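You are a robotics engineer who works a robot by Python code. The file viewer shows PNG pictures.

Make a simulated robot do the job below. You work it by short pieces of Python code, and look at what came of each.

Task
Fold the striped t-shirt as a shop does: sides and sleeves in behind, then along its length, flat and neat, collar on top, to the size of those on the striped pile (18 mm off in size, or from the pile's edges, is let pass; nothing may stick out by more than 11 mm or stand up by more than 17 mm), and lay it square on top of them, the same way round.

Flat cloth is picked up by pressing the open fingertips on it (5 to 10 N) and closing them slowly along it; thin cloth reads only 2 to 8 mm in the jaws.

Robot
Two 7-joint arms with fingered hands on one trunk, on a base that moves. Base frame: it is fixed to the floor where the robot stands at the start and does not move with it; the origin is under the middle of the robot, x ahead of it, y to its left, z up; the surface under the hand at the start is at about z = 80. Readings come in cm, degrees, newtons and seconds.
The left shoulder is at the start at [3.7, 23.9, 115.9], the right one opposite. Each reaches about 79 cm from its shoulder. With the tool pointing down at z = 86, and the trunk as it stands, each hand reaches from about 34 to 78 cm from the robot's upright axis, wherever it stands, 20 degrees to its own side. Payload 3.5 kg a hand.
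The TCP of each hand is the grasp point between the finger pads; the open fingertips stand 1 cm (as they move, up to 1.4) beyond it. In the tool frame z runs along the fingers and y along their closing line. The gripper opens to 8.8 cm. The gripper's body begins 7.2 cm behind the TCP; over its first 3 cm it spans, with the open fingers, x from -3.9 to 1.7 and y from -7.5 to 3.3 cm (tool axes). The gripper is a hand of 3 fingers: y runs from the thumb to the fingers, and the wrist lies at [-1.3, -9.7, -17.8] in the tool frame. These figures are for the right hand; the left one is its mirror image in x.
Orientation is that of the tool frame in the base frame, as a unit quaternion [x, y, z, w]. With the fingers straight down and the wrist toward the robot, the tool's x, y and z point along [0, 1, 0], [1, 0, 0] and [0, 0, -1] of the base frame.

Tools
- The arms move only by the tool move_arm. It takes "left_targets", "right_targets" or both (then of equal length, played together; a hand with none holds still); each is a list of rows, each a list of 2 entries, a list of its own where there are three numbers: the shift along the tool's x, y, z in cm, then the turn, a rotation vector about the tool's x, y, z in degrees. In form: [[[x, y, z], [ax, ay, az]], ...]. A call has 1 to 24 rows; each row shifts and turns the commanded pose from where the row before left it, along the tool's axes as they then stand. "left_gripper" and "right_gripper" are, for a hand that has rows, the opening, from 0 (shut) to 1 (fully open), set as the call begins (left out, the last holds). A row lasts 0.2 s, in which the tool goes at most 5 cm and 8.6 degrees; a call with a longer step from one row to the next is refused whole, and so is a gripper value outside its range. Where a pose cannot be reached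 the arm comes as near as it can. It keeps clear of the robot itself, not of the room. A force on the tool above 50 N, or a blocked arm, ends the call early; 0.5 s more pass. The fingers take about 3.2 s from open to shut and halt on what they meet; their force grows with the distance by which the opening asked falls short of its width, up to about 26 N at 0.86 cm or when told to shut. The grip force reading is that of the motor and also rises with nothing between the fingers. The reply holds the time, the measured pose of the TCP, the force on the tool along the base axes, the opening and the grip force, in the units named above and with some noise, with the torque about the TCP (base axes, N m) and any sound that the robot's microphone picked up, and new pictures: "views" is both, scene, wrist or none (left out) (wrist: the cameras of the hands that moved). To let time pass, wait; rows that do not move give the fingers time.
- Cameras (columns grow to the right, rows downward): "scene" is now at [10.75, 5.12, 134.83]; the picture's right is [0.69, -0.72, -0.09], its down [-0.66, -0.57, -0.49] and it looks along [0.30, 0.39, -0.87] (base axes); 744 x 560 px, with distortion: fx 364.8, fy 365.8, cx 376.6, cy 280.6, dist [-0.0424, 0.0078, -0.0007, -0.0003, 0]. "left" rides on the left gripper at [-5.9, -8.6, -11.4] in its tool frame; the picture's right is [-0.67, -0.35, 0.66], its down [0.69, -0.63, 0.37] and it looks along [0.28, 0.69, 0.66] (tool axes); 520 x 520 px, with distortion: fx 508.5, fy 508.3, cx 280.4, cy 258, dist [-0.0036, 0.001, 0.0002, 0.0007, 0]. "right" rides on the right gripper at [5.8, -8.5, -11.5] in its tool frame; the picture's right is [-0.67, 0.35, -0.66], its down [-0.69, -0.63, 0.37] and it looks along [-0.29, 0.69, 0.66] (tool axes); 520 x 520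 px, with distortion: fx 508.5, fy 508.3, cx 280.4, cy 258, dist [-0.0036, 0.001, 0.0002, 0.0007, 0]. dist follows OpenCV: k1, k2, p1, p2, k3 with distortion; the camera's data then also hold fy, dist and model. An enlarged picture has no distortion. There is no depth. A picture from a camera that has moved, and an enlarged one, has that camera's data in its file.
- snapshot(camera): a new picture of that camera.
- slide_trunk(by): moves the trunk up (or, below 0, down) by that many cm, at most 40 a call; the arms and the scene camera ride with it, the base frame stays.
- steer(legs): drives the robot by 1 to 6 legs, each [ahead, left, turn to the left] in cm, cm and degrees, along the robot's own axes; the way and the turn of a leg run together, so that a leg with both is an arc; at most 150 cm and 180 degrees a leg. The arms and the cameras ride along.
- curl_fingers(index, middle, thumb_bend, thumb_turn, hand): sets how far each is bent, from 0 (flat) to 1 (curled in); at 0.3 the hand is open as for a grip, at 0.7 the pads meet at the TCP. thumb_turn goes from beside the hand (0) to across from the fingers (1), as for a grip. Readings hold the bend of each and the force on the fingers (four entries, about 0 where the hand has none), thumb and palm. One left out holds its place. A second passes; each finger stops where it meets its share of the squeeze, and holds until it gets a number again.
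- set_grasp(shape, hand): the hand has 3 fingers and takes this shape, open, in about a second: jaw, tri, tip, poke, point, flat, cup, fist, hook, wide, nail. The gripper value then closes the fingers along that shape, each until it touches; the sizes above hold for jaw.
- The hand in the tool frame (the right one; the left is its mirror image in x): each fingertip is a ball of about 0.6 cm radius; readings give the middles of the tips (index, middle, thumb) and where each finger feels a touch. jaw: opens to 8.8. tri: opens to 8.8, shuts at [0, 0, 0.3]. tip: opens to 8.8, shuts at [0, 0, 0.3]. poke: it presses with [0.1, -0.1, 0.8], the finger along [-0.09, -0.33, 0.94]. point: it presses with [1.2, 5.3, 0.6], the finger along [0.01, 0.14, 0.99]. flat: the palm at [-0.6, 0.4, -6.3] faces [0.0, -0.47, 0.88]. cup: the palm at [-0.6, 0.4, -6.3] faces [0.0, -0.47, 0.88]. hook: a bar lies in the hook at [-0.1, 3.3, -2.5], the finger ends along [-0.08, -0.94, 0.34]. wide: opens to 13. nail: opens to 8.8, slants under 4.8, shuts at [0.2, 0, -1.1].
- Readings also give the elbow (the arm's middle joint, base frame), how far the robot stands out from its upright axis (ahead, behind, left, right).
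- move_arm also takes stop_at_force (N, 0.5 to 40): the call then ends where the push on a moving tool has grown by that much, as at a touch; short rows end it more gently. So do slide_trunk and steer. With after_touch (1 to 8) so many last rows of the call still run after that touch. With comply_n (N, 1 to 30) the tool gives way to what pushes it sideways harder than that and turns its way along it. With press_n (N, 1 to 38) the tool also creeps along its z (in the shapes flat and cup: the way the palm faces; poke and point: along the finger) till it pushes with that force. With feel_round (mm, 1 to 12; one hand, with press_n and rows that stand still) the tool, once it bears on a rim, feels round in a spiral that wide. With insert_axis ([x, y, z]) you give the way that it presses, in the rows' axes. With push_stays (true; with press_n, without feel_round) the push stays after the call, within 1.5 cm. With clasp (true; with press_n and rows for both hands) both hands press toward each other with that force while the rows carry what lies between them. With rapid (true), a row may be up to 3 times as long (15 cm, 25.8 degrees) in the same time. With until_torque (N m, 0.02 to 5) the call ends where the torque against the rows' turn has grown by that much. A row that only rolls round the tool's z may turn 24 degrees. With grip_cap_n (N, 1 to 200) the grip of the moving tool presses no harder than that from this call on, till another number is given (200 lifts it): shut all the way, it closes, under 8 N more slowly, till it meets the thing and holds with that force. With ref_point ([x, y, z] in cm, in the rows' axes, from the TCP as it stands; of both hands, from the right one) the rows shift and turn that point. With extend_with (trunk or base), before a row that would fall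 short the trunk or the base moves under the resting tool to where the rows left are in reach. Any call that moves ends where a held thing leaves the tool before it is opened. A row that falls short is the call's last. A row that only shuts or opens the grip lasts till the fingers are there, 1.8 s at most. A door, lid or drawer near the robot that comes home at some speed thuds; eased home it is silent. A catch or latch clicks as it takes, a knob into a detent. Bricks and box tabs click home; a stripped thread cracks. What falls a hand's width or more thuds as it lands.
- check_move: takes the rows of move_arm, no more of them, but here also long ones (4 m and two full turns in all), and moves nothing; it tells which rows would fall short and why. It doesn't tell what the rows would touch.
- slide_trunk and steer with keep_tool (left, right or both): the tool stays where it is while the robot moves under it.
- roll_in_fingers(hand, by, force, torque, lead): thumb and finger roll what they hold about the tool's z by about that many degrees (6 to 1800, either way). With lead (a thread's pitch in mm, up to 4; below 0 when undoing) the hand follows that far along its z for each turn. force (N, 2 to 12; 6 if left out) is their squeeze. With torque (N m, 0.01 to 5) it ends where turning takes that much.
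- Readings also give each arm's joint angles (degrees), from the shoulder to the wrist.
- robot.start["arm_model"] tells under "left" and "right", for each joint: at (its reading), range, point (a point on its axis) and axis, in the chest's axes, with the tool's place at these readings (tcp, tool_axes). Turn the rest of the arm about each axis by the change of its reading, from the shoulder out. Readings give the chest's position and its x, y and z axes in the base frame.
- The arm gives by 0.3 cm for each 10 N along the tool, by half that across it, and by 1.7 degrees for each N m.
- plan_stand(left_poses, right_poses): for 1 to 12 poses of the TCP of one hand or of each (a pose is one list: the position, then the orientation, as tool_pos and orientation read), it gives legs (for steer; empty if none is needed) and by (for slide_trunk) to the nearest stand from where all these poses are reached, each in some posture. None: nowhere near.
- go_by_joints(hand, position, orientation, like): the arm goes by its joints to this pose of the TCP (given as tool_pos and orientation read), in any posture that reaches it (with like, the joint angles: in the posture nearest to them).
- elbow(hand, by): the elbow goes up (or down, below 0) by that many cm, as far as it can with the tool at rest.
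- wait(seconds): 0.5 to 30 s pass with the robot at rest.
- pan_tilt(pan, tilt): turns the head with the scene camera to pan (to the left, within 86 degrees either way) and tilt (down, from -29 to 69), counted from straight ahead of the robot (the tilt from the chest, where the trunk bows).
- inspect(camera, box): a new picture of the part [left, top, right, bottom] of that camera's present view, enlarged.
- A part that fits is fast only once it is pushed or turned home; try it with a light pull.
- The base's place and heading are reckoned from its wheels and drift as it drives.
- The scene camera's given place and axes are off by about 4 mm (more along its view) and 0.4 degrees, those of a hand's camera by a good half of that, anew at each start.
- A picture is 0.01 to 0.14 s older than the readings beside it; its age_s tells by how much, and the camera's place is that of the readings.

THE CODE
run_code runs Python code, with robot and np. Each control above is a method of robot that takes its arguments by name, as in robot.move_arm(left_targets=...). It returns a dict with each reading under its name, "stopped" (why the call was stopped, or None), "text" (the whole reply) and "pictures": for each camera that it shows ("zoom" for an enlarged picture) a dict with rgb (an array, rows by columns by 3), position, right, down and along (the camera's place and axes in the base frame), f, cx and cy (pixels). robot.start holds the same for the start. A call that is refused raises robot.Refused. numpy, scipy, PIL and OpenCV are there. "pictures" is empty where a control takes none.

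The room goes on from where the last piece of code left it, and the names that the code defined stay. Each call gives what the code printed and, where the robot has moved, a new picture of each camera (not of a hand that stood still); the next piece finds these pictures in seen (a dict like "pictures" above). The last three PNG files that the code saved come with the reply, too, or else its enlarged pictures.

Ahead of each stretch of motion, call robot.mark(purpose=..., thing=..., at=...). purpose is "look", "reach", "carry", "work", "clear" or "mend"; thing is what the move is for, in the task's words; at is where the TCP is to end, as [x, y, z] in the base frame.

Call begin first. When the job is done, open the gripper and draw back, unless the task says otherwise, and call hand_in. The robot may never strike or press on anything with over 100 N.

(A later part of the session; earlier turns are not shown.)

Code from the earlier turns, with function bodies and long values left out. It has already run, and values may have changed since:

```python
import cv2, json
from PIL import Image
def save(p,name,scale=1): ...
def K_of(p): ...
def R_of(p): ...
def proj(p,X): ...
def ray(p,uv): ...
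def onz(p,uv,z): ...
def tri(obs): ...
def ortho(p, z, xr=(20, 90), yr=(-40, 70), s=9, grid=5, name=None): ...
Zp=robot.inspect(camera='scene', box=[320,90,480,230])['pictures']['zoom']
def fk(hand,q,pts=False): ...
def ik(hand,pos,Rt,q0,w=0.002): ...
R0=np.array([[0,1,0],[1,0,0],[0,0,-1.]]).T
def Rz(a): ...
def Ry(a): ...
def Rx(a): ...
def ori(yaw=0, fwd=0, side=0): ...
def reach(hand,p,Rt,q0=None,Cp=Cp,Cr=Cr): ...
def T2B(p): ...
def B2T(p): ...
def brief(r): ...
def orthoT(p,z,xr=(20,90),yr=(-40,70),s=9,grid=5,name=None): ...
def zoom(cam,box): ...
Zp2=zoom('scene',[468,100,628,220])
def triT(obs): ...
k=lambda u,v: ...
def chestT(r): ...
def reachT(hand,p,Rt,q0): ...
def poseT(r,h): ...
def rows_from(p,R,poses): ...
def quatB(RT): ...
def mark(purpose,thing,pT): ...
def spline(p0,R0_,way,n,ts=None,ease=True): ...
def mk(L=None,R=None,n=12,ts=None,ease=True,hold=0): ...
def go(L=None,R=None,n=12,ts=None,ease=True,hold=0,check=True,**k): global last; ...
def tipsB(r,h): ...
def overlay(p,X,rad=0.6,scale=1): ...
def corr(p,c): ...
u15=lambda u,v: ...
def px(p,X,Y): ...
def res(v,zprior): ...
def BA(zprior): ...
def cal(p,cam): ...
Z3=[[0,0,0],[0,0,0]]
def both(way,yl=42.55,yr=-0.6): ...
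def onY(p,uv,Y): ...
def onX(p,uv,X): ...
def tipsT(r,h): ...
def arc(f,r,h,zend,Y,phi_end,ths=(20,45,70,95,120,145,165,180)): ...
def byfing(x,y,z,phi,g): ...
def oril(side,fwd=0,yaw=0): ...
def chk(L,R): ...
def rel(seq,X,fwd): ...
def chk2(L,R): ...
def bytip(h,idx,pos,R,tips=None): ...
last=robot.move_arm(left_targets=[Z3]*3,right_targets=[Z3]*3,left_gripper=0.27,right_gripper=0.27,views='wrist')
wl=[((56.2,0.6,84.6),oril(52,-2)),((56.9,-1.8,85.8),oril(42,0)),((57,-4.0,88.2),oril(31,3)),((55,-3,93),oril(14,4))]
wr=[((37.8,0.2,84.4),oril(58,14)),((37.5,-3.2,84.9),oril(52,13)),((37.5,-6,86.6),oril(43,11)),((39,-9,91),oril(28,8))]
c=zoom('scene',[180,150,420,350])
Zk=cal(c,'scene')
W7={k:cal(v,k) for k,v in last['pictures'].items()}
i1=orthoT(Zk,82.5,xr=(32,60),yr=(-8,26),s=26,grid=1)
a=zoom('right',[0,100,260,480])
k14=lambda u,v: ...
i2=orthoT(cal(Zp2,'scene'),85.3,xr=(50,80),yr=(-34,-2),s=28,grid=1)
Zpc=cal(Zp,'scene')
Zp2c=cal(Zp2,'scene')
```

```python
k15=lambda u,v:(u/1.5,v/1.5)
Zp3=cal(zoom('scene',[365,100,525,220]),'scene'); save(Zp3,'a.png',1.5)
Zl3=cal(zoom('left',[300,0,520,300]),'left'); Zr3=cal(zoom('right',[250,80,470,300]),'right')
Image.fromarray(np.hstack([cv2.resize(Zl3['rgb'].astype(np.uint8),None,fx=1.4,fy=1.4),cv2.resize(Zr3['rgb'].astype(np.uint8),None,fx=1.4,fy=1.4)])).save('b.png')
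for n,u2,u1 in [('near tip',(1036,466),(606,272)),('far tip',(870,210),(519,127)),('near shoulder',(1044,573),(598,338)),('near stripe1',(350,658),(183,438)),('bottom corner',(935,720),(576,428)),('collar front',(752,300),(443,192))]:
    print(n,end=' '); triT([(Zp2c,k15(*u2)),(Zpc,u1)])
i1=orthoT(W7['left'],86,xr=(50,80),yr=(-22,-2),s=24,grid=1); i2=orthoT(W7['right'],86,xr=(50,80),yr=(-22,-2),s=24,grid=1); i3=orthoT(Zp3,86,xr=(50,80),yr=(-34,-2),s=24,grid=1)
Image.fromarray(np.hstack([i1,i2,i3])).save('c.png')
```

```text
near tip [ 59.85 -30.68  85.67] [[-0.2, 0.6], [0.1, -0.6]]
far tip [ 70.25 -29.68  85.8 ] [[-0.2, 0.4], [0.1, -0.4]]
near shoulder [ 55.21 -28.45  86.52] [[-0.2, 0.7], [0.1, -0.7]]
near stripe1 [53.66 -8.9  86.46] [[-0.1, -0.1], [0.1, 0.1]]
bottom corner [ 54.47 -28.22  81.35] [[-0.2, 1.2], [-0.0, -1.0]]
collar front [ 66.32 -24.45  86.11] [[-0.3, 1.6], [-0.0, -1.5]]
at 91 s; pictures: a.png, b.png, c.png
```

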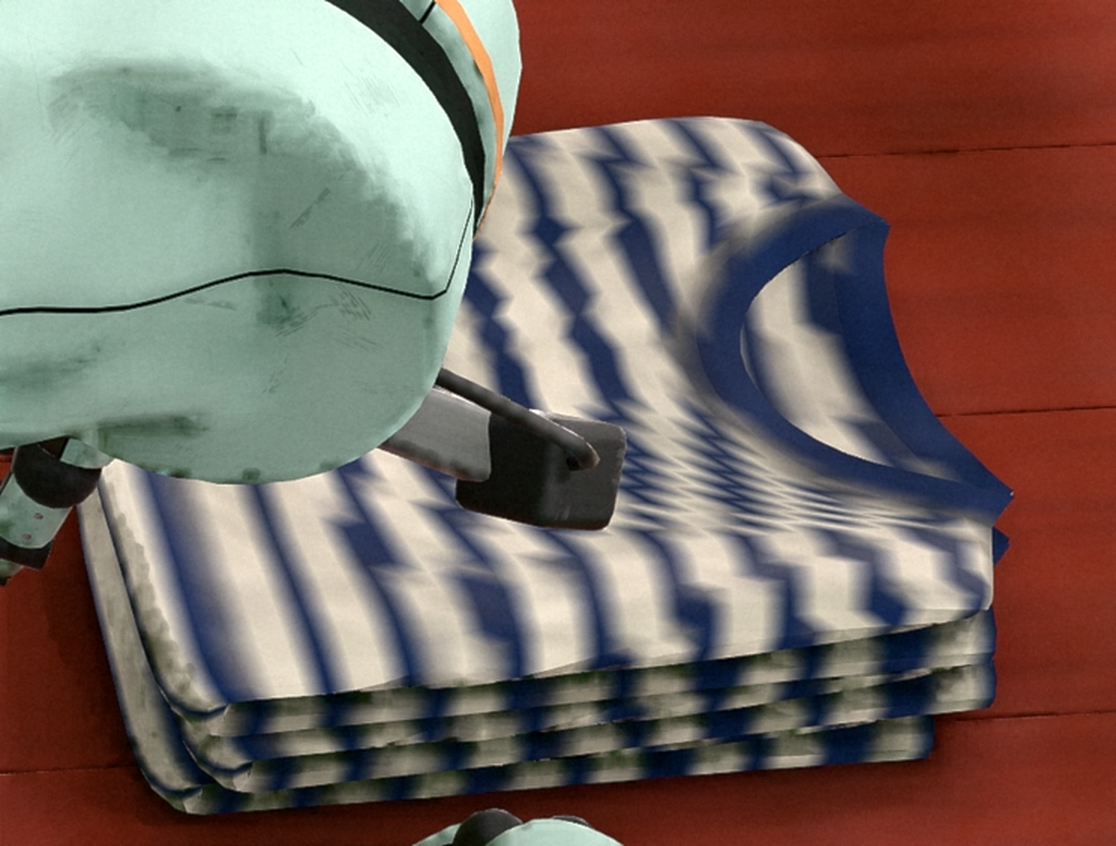

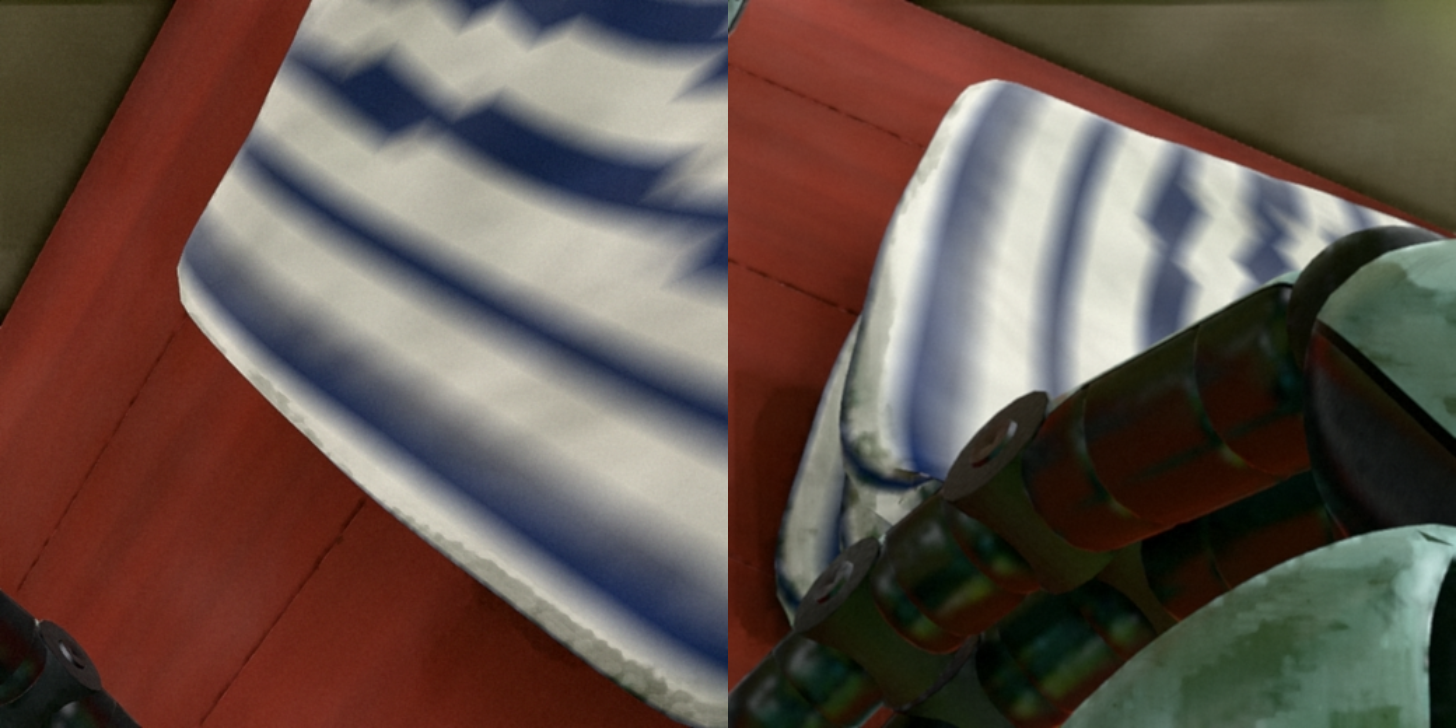

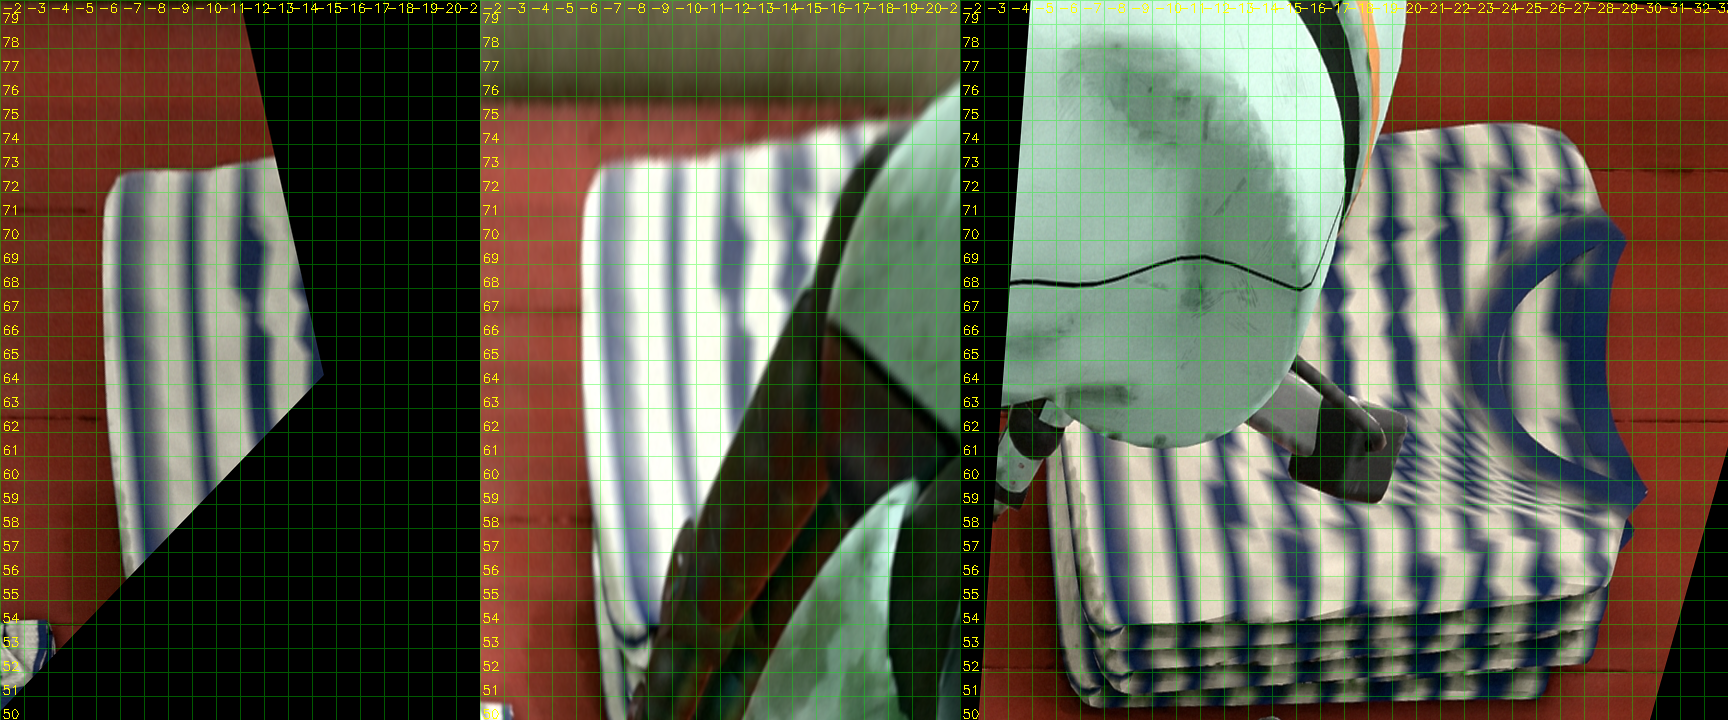

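```python
mark('reach','collar-end corners of the folded t-shirt',(56,3.5,81.5))
last=robot.steer(legs=[[0,-7,0]]); brief(last)
L1=[((52,-1,93),oril(6,4)),((42,4.5,90),oril(0,4)),((37.5,3.5,85.5),oril(0,4))]
R1=[((48,-17,93),oril(14,4)),((56,-7,92),oril(4,-2)),((55.7,3.0,86),oril(0,-4))]
L2=[((37.5,3.5,81.5),oril(0,6)),((39.6,3.5,81.5),oril(0,6)),((41,2,92),oril(0,12)),((50,-7,100),oril(0,15,2)),((57.4,-18,99),oril(0,18,4.3)),((57.85,-24.6,87.8),oril(0,18,4.3)),((56,-24.6,91),oril(0,15,4.3))]
R2=[((55.7,3.5,81.5),oril(0,-6)),((53.6,3.5,81.5),oril(0,-6)),((55.5,2,92),oril(0,-3)),((65,-6.5,100),oril(0,0,2)),((72.4,-17,99),oril(0,5,4.3)),((72.85,-23.5,87.8),oril(0,5,4.3)),((74.5,-23.5,91),oril(0,8,4.3))]
chk(L1+L2,R1+R2)
c=zoom('scene',[150,100,500,350]); save(c,'a.png',1.4); Zs8=cal(c,'scene')
```

```text
t=92.3 stopped=None base=[1.4, -7.39, 8.5] trunk=[-23.4, 22.0]
 l T=[55.06, -10.19, 93.04] F=[-0.4, -0.4, 0.0] open=2.52 gf=0.0 ff=[0.0, 0.0, 0.1, 0.0, 0.0, 0.1] q=[84, 18, -70, 83, 73, -117, 112]
 r T=[38.98, -16.12, 91.08] F=[0.2, -0.4, 0.6] open=2.55 gf=0.1 ff=[0.0, 0.0, 0.0, 0.1, 0.1, 0.1] q=[46, 60, -62, 144, 38, -86, 131]

every row is in reach
at 92 s; pictures: scene, right, left, a.png
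```

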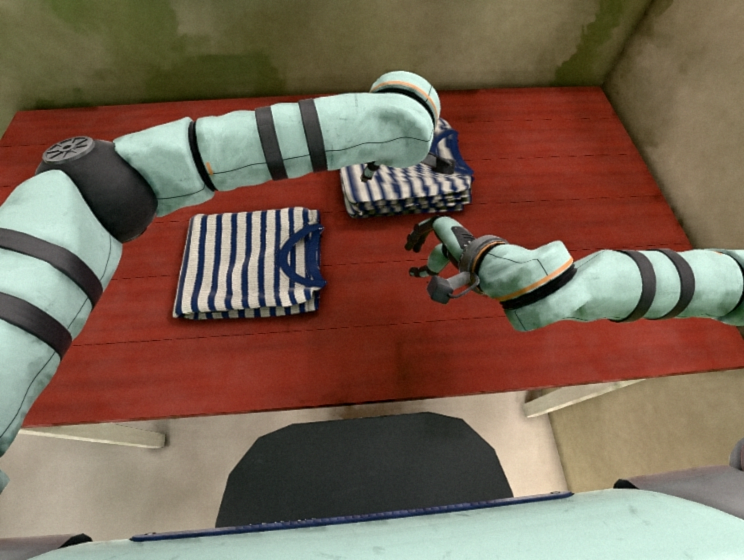

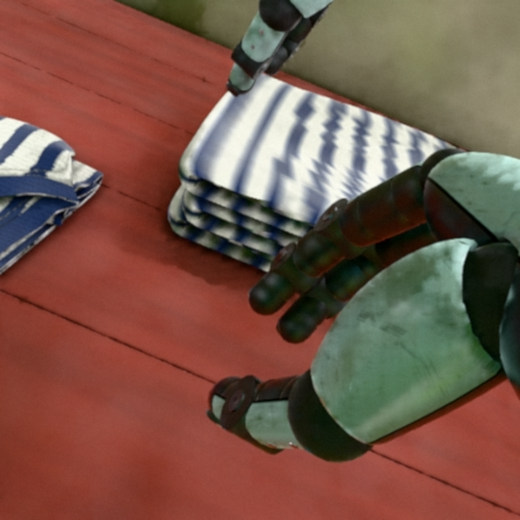

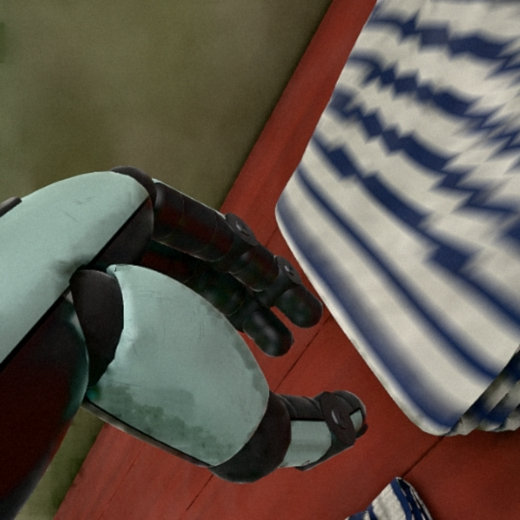

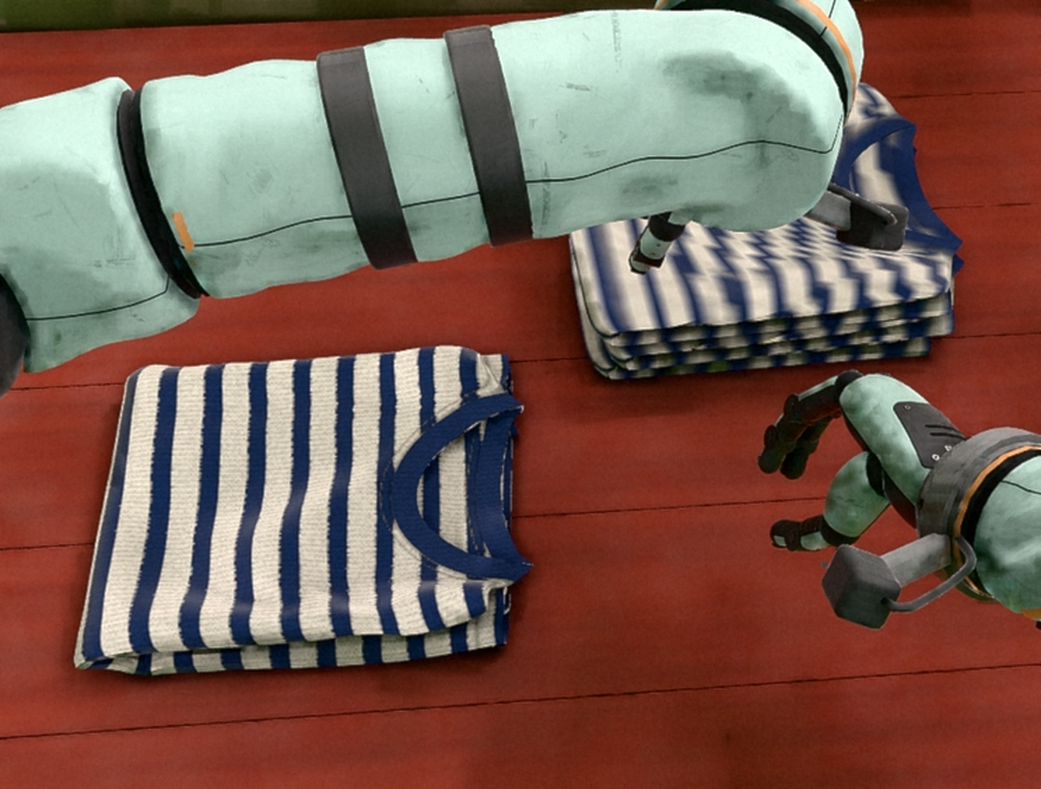

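```python
L1=[((52,0,93),oril(4,4)),((41,4.5,90),oril(0,4)),((37.5,3.5,85.3),oril(0,4))]
R1=[((46,-19,93),oril(14,4)),((55.5,-8,92),oril(4,-2)),((55.7,3.3,85.6),oril(0,-4))]
go(L1,R1,n=15,ts=[1,2,3],left_gripper=0.48,right_gripper=0.48,views='wrist')
print(tipsT(last,'left').round(2),tipsT(last,'right').round(2))
W8={k:cal(v,k) for k,v in last['pictures'].items()}
i1=orthoT(W8['left'],82,xr=(32,60),yr=(-8,16),s=26,grid=1); i2=orthoT(W8['right'],82,xr=(32,60),yr=(-8,16),s=26,grid=1)
Image.fromarray(np.hstack([i1,i2])).save('a.png')
orthoT(Zs8,82.5,xr=(32,60),yr=(-8,26),s=26,grid=1,name='b.png')
```

```text
t=96.5 stopped=None base=[1.4, -7.38, 8.5] trunk=[-23.4, 22.0]
 l T=[37.58, 3.51, 85.33] F=[0.5, -0.7, -0.1] open=4.09 gf=0.1 ff=[0.0, 0.0, 0.1, 0.0, 0.0, 0.1] q=[55, 48, -74, 137, 56, -120, 134]
 r T=[55.67, 3.3, 85.63] F=[-0.1, 0.9, -0.5] open=4.15 gf=0.2 ff=[0.0, 0.1, 0.1, 0.0, 0.0, 0.0] q=[82, 7, -72, 62, 66, -89, 102]

[[40.23  3.03 85.26]
 [40.32  4.4  85.22]
 [34.86  3.53 84.92]] [[58.35  3.81 85.14]
 [58.37  2.43 85.15]
 [52.83  3.32 85.68]]
at 97 s; pictures: scene, right, left, a.png, b.png
```

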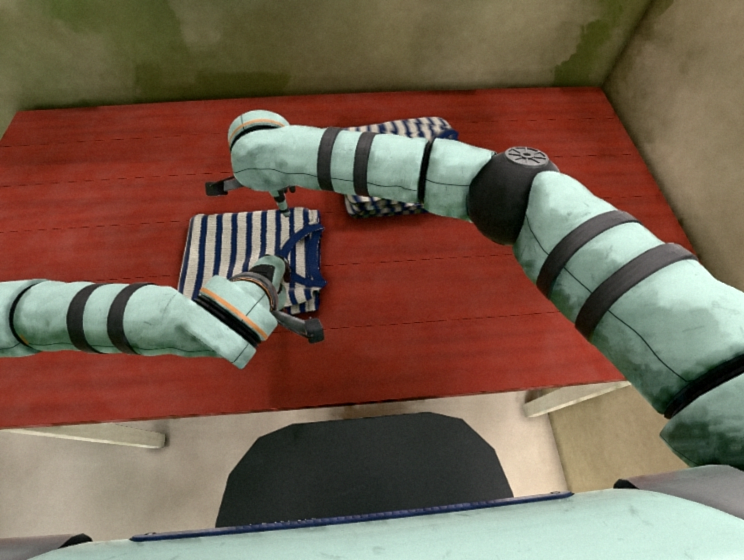

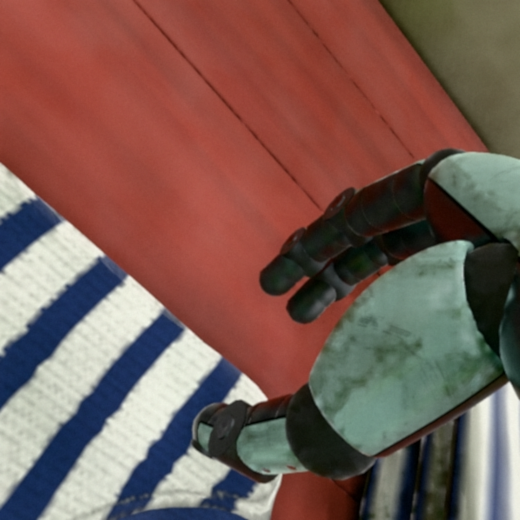

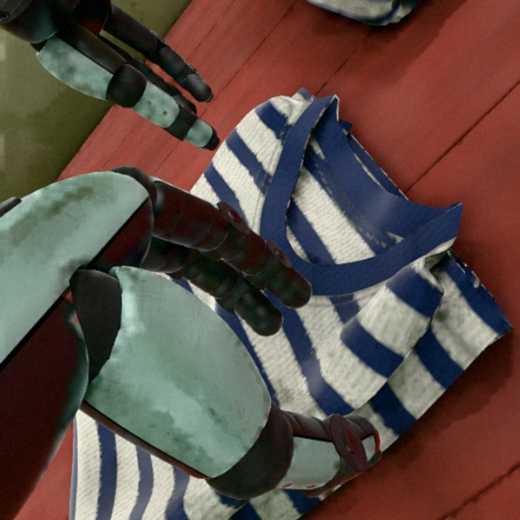

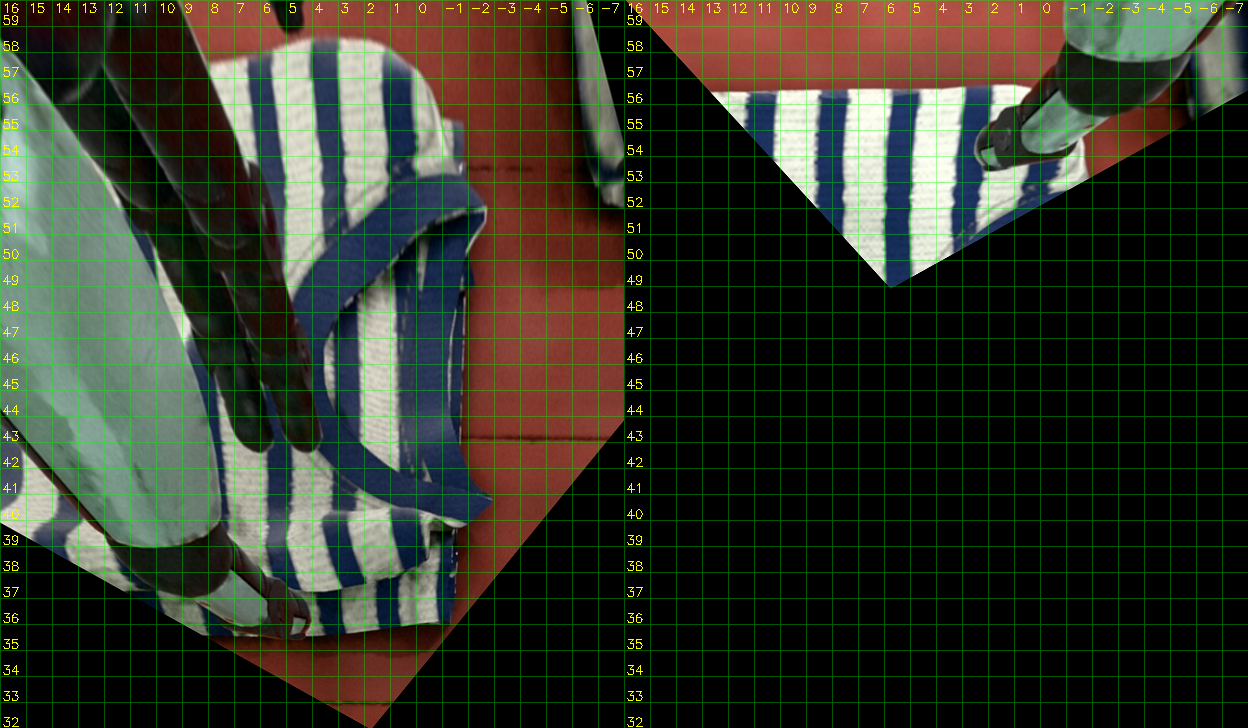

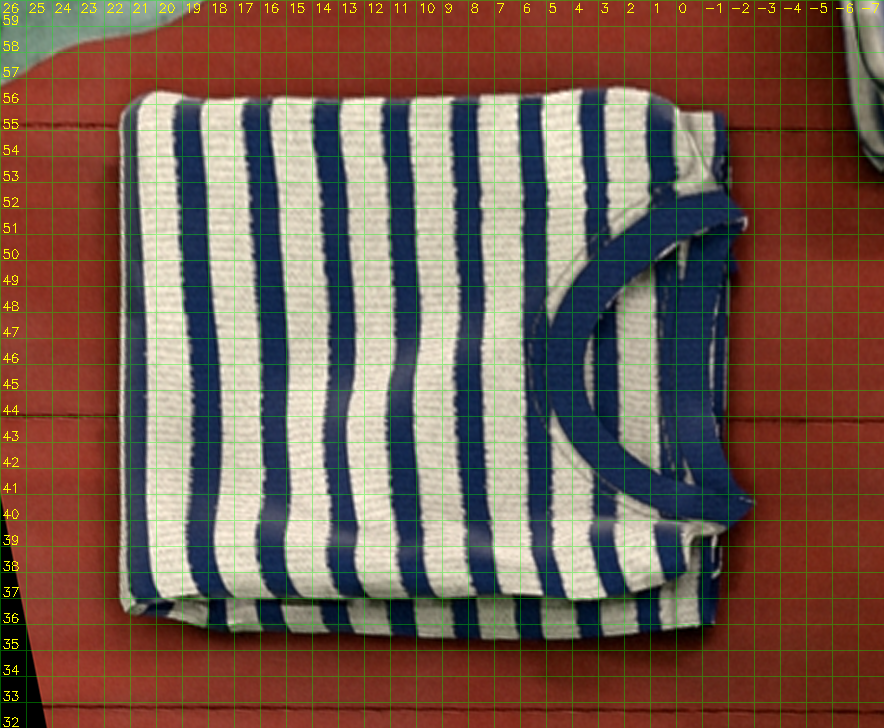

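```python
go([((37.5,3.6,82.1),oril(0,4))],[((55.7,3.5,82.1),oril(0,-4))],n=4)
last=robot.move_arm(left_targets=[Z3]*8,right_targets=[Z3]*8,press_n=7,views='wrist'); brief(last)
print(tipsT(last,'left').round(2),tipsT(last,'right').round(2))
```

```text
t=97.7 stopped=None base=[1.4, -7.38, 8.5] trunk=[-23.4, 22.0]
 l T=[37.46, 3.6, 82.08] F=[0.4, -1.0, 1.5] open=4.09 gf=0.1 ff=[0.0, 0.0, 0.1, 0.1, 0.1, 0.0] q=[53, 47, -78, 133, 48, -114, 133]
 r T=[55.71, 3.48, 82.09] F=[1.4, 1.3, 1.3] open=4.15 gf=0.1 ff=[0.0, 0.0, 0.0, 0.0, 0.0, 0.0] q=[79, 4, -74, 57, 62, -84, 101]

t=100.1 stopped=None base=[1.4, -7.38, 8.5] trunk=[-23.4, 22.0]
 l T=[37.51, 3.57, 81.49] F=[0.1, -0.6, 3.8] open=4.18 gf=0.0 ff=[0.1, 0.0, 0.1, 0.1, 0.1, 0.0] q=[52, 47, -79, 132, 47, -113, 133]
 r T=[55.63, 3.47, 81.46] F=[1.8, 1.1, 4.8] open=4.21 gf=0.1 ff=[0.1, 0.0, 0.0, 0.0, 0.1, 0.0] q=[79, 3, -74, 56, 62, -83, 100]

[[40.16  3.11 81.44]
 [40.24  4.48 81.39]
 [34.79  3.57 81.07]] [[58.32  3.96 80.96]
 [58.32  2.58 80.97]
 [52.91  3.49 81.3 ]]
at 101 s; pictures: scene, right, left
```

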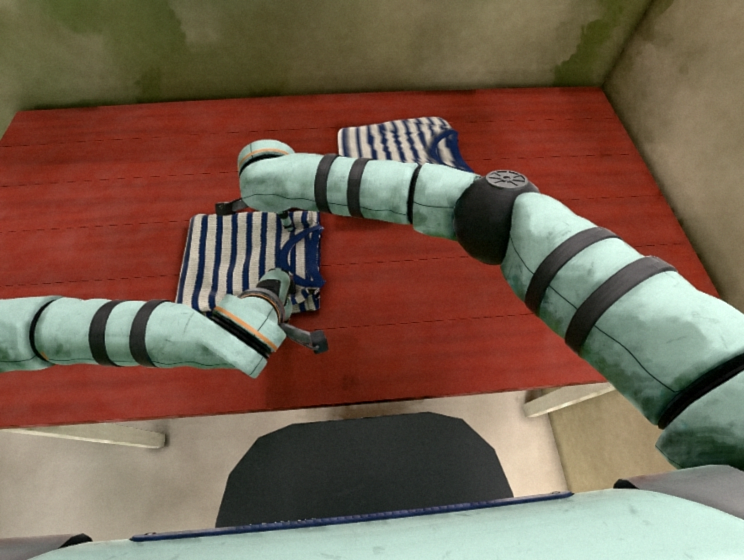

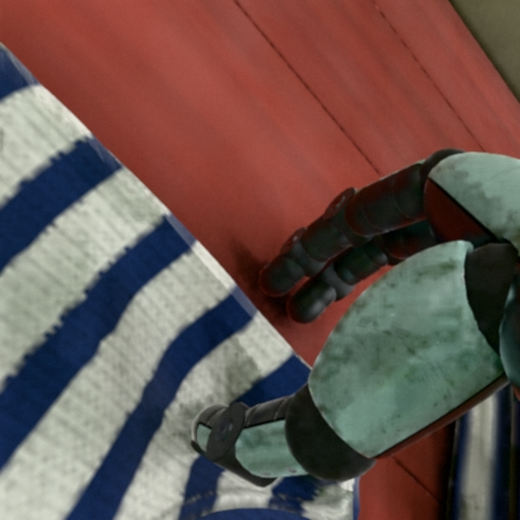

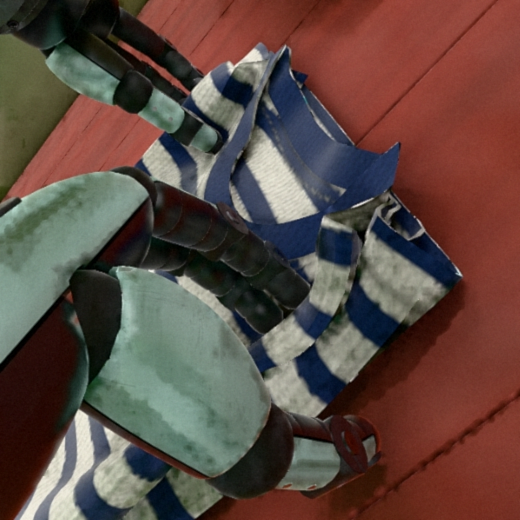

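```python
tl=tipsT(last,'left')[0]; tr=tipsT(last,'right')[2]
go(L=[bytip('left',0,tl,oril(0,6.5))],R=[bytip('right',2,tr,oril(0,-5))],n=2,hold=1,press_n=7)
print(tipsT(last,'left').round(2),tipsT(last,'right').round(2))
pl,Rl=poseT(last,'left'); pr,Rr=poseT(last,'right')
go(L=[(pl+[1.75,0,0],Rl)],R=[(pr+[-1.75,0,0],Rr)],n=8,ease=False,hold=4,press_n=7,left_gripper=0,right_gripper=0,views='wrist')
print(tipsT(last,'left').round(2),tipsT(last,'right').round(2))
a=zoom('right',[100,220,400,520]); b=zoom('left',[100,20,500,500])
Image.fromarray(np.hstack([cv2.resize(b['rgb'].astype(np.uint8),None,fx=1.6,fy=1.6),cv2.resize(a['rgb'].astype(np.uint8),None,fx=1.6,fy=1.6)])).save('a.png')
```

```text
t=101.5 stopped=None base=[1.4, -7.38, 8.5] trunk=[-23.4, 22.0]
 l T=[37.5, 3.55, 81.34] F=[0.6, -0.6, 6.8] open=4.18 gf=0.0 ff=[0.0, 0.0, 0.0, 0.0, 0.0, 0.0] q=[51, 46, -80, 133, 43, -114, 133]
 r T=[55.6, 3.52, 81.33] F=[2.2, 0.4, 6.8] open=4.26 gf=0.0 ff=[0.0, 0.1, 0.0, 0.0, 0.1, 0.0] q=[79, 3, -74, 55, 62, -82, 100]

[[40.15  3.08 81.4 ]
 [40.21  4.61 81.36]
 [34.8   3.54 80.8 ]] [[58.28  4.02 80.81]
 [58.28  2.64 80.8 ]
 [52.87  3.54 81.2 ]]
t=104.4 stopped=None base=[1.4, -7.38, 8.5] trunk=[-23.4, 22.0]
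 l T=[39.3, 3.55, 81.58] F=[2.3, -1.0, 9.4] open=0.0 gf=26.0 ff=[0.0, 0.0, 0.0, 0.1, 0.1, 0.1] q=[53, 47, -79, 130, 44, -110, 131]
 r T=[53.83, 3.6, 81.54] F=[0.6, 1.4, 7.1] open=0.0 gf=25.6 ff=[0.0, 0.1, 0.1, 0.0, 0.0, 0.1] q=[78, 5, -74, 62, 62, -86, 104]

[[39.94  2.94 81.17]
 [39.84  4.61 81.29]
 [38.37  3.5  81.22]] [[54.01  4.12 81.26]
 [54.    2.72 81.  ]
 [52.54  3.34 81.39]]
at 106 s; pictures: scene, right, left, a.png
```

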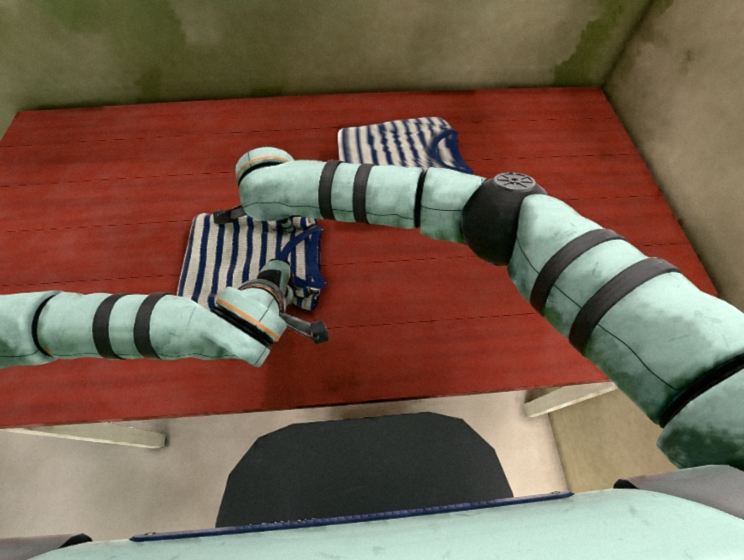

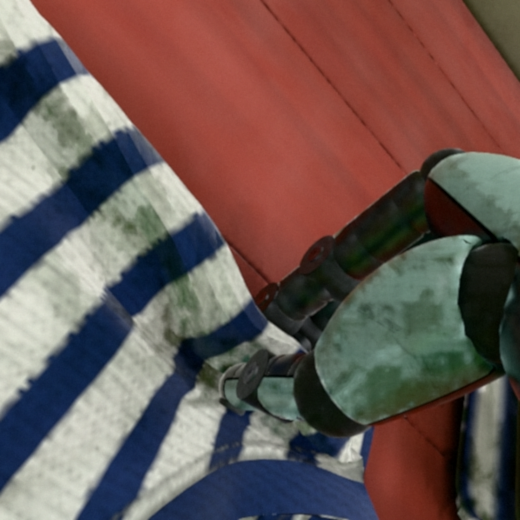

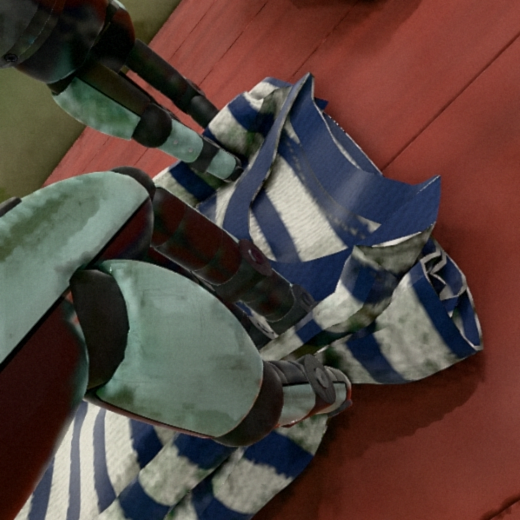

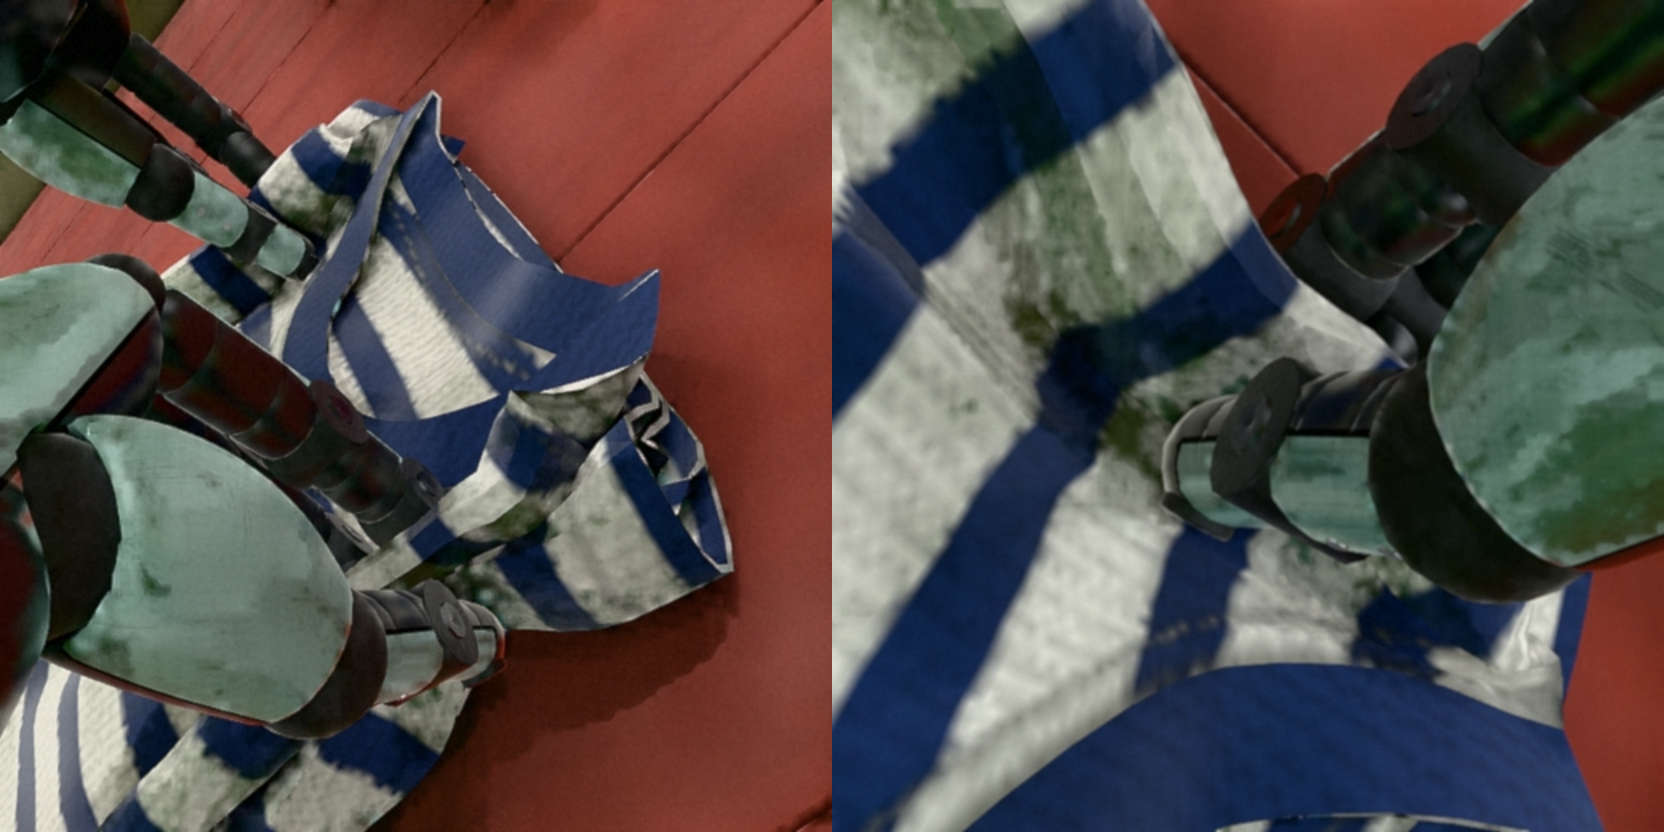

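```python
mark('carry','folded striped t-shirt onto the pile',(72.85,-23.5,87.8))
go([((39.3,3.6,84.5),oril(0,10)),((39.6,3.8,89),oril(0,14))],[((54.0,3.6,84.5),oril(0,-6)),((54.6,3.8,89),oril(0,-6))],n=7,views='wrist')
c=zoom('scene',[150,150,390,350]); save(c,'a.png',1.4)
```

```text
t=107.9 stopped=None base=[1.4, -7.38, 8.5] trunk=[-23.4, 22.0]
 l T=[39.67, 3.82, 88.71] F=[-0.2, -0.3, -1.7] open=0.0 gf=25.8 ff=[0.0, 0.1, 0.0, 0.0, 0.0, 0.1] q=[55, 48, -72, 140, 50, -124, 135]
 r T=[54.6, 3.69, 88.69] F=[0.5, 0.8, -1.6] open=0.0 gf=26.0 ff=[0.1, 0.1, 0.0, 0.1, 0.0, 0.0] q=[83, 7, -68, 66, 71, -97, 104]
at 108 s; pictures: scene, right, left, a.png
```

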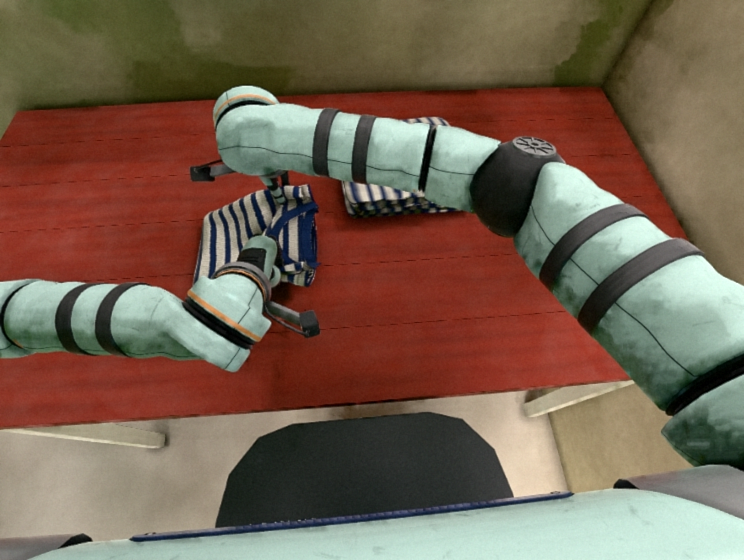

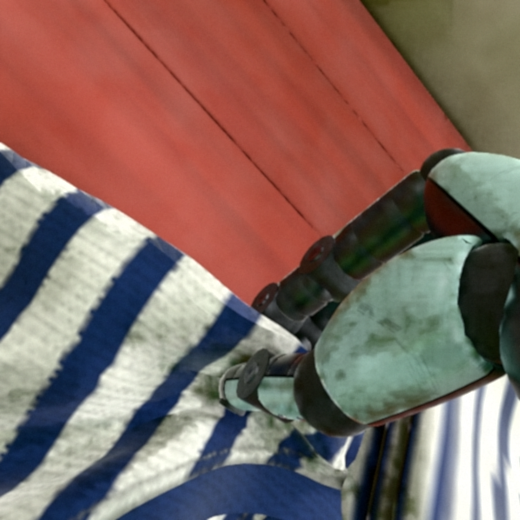

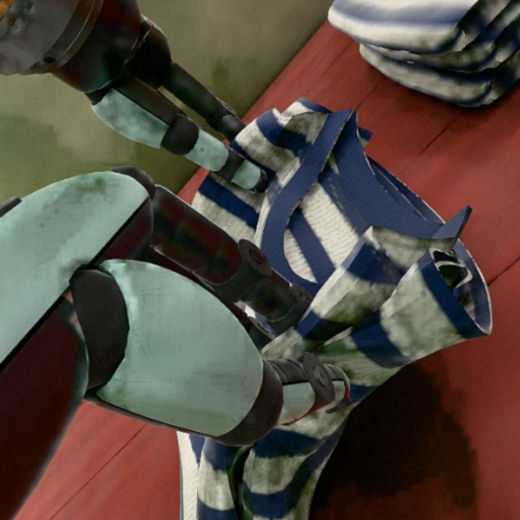

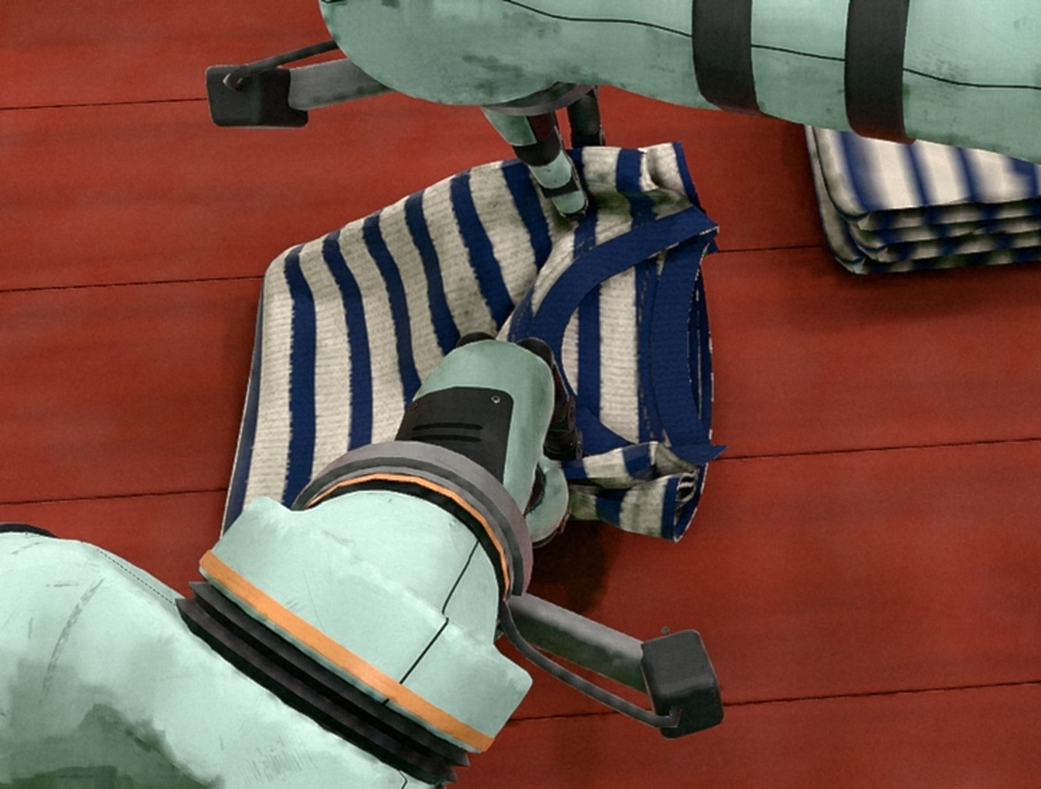

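```python
def pair(xc,yc,z,yaw,side,fl,fr,d=15.0):
    e=np.array([np.cos(np.radians(yaw)),np.sin(np.radians(yaw)),0]); c=np.array([xc,yc,z])
    return (c-e*d/2,Rz(yaw)@Rx(side)@Ry(-fl)@R0),(c+e*d/2,Rz(yaw)@Rx(side)@Ry(-fr)@R0)
def pairs(seq): 
    P=[pair(*s) for s in seq]; return [p[0] for p in P],[p[1] for p in P]
L,R=pairs([(50.5,3,94,0,-4,14,-3),(57.5,-1.5,99.5,2,-8,15,2),(63.3,-9.5,101.5,4.3,-10,16,8)])
L2,R2=pairs([(64.6,-15,99,4.3,-10,16,8),(65.0,-20,94,4.3,-8,16,5),(65.3,-23.3,89.8,4.3,-3,16,3),(65.35,-24,88,4.3,0,16,2)])
chk(L+L2,R+R2)
go(L,R,n=14,views='wrist')
c=zoom('scene',[240,60,480,260]); save(c,'a.png',1.4)
```

```text
every row is in reach
t=111.6 stopped=None base=[1.4, -7.38, 8.5] trunk=[-23.4, 22.0]
 l T=[55.88, -10.07, 101.51] F=[1.4, -1.0, 0.3] open=0.0 gf=26.3 ff=[0.0, 0.0, 0.0, 0.0, 0.0, 0.0] q=[80, 28, -60, 102, 61, -111, 124]
 r T=[70.89, -8.94, 101.45] F=[0.5, 0.2, -1.3] open=0.0 gf=26.1 ff=[0.0, 0.0, 0.0, 0.1, 0.0, 0.0] q=[94, 18, -64, 48, 66, -80, 69]
at 113 s; pictures: scene, right, left, a.png
```

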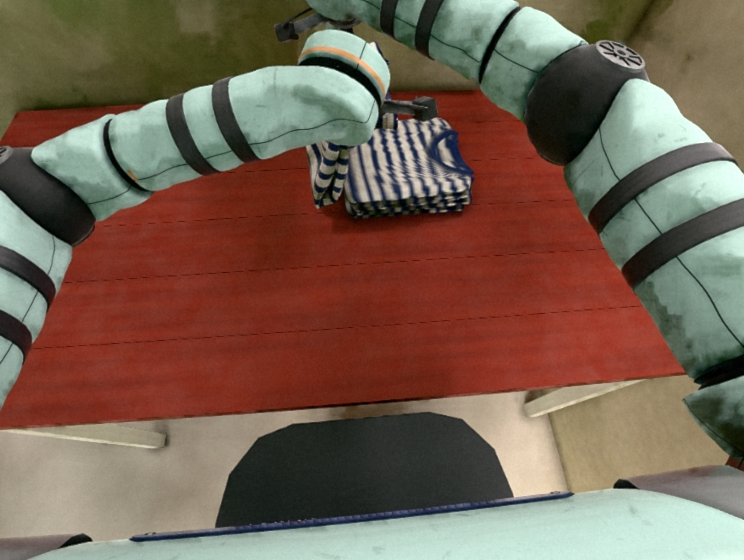

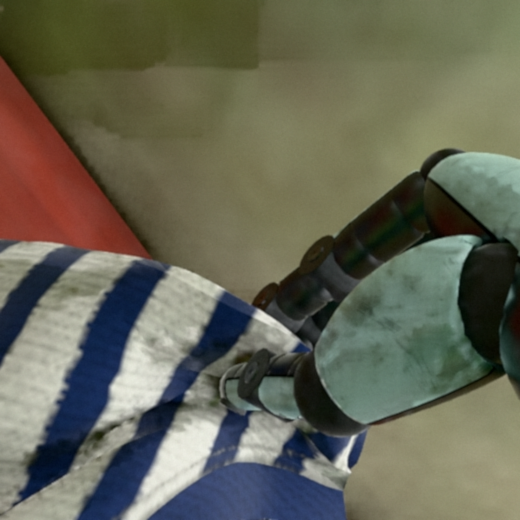

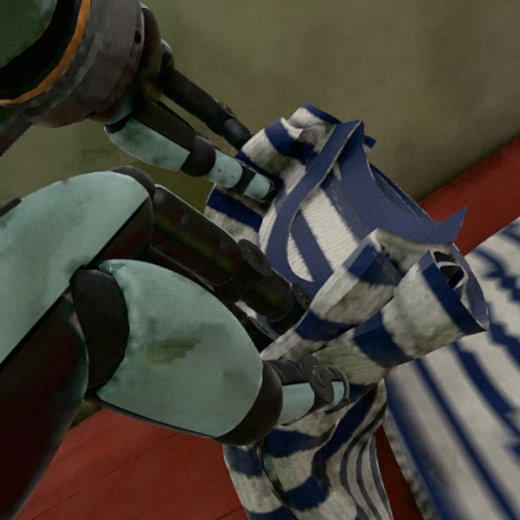

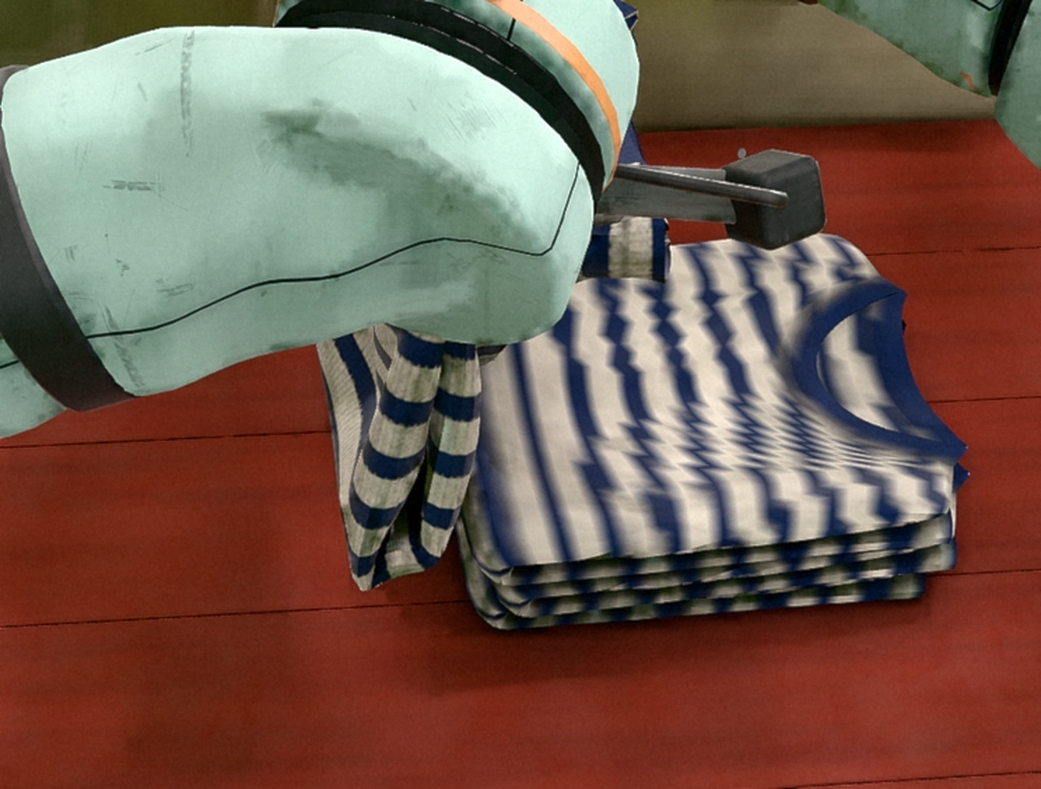

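```python
Zp4=cal(zoom('scene',[330,100,490,230]),'scene')
orthoT(Zp4,86.1,xr=(48,80),yr=(-34,2),s=27,grid=1,name='a.png')
```

```text
at 113 s; pictures: a.png
```

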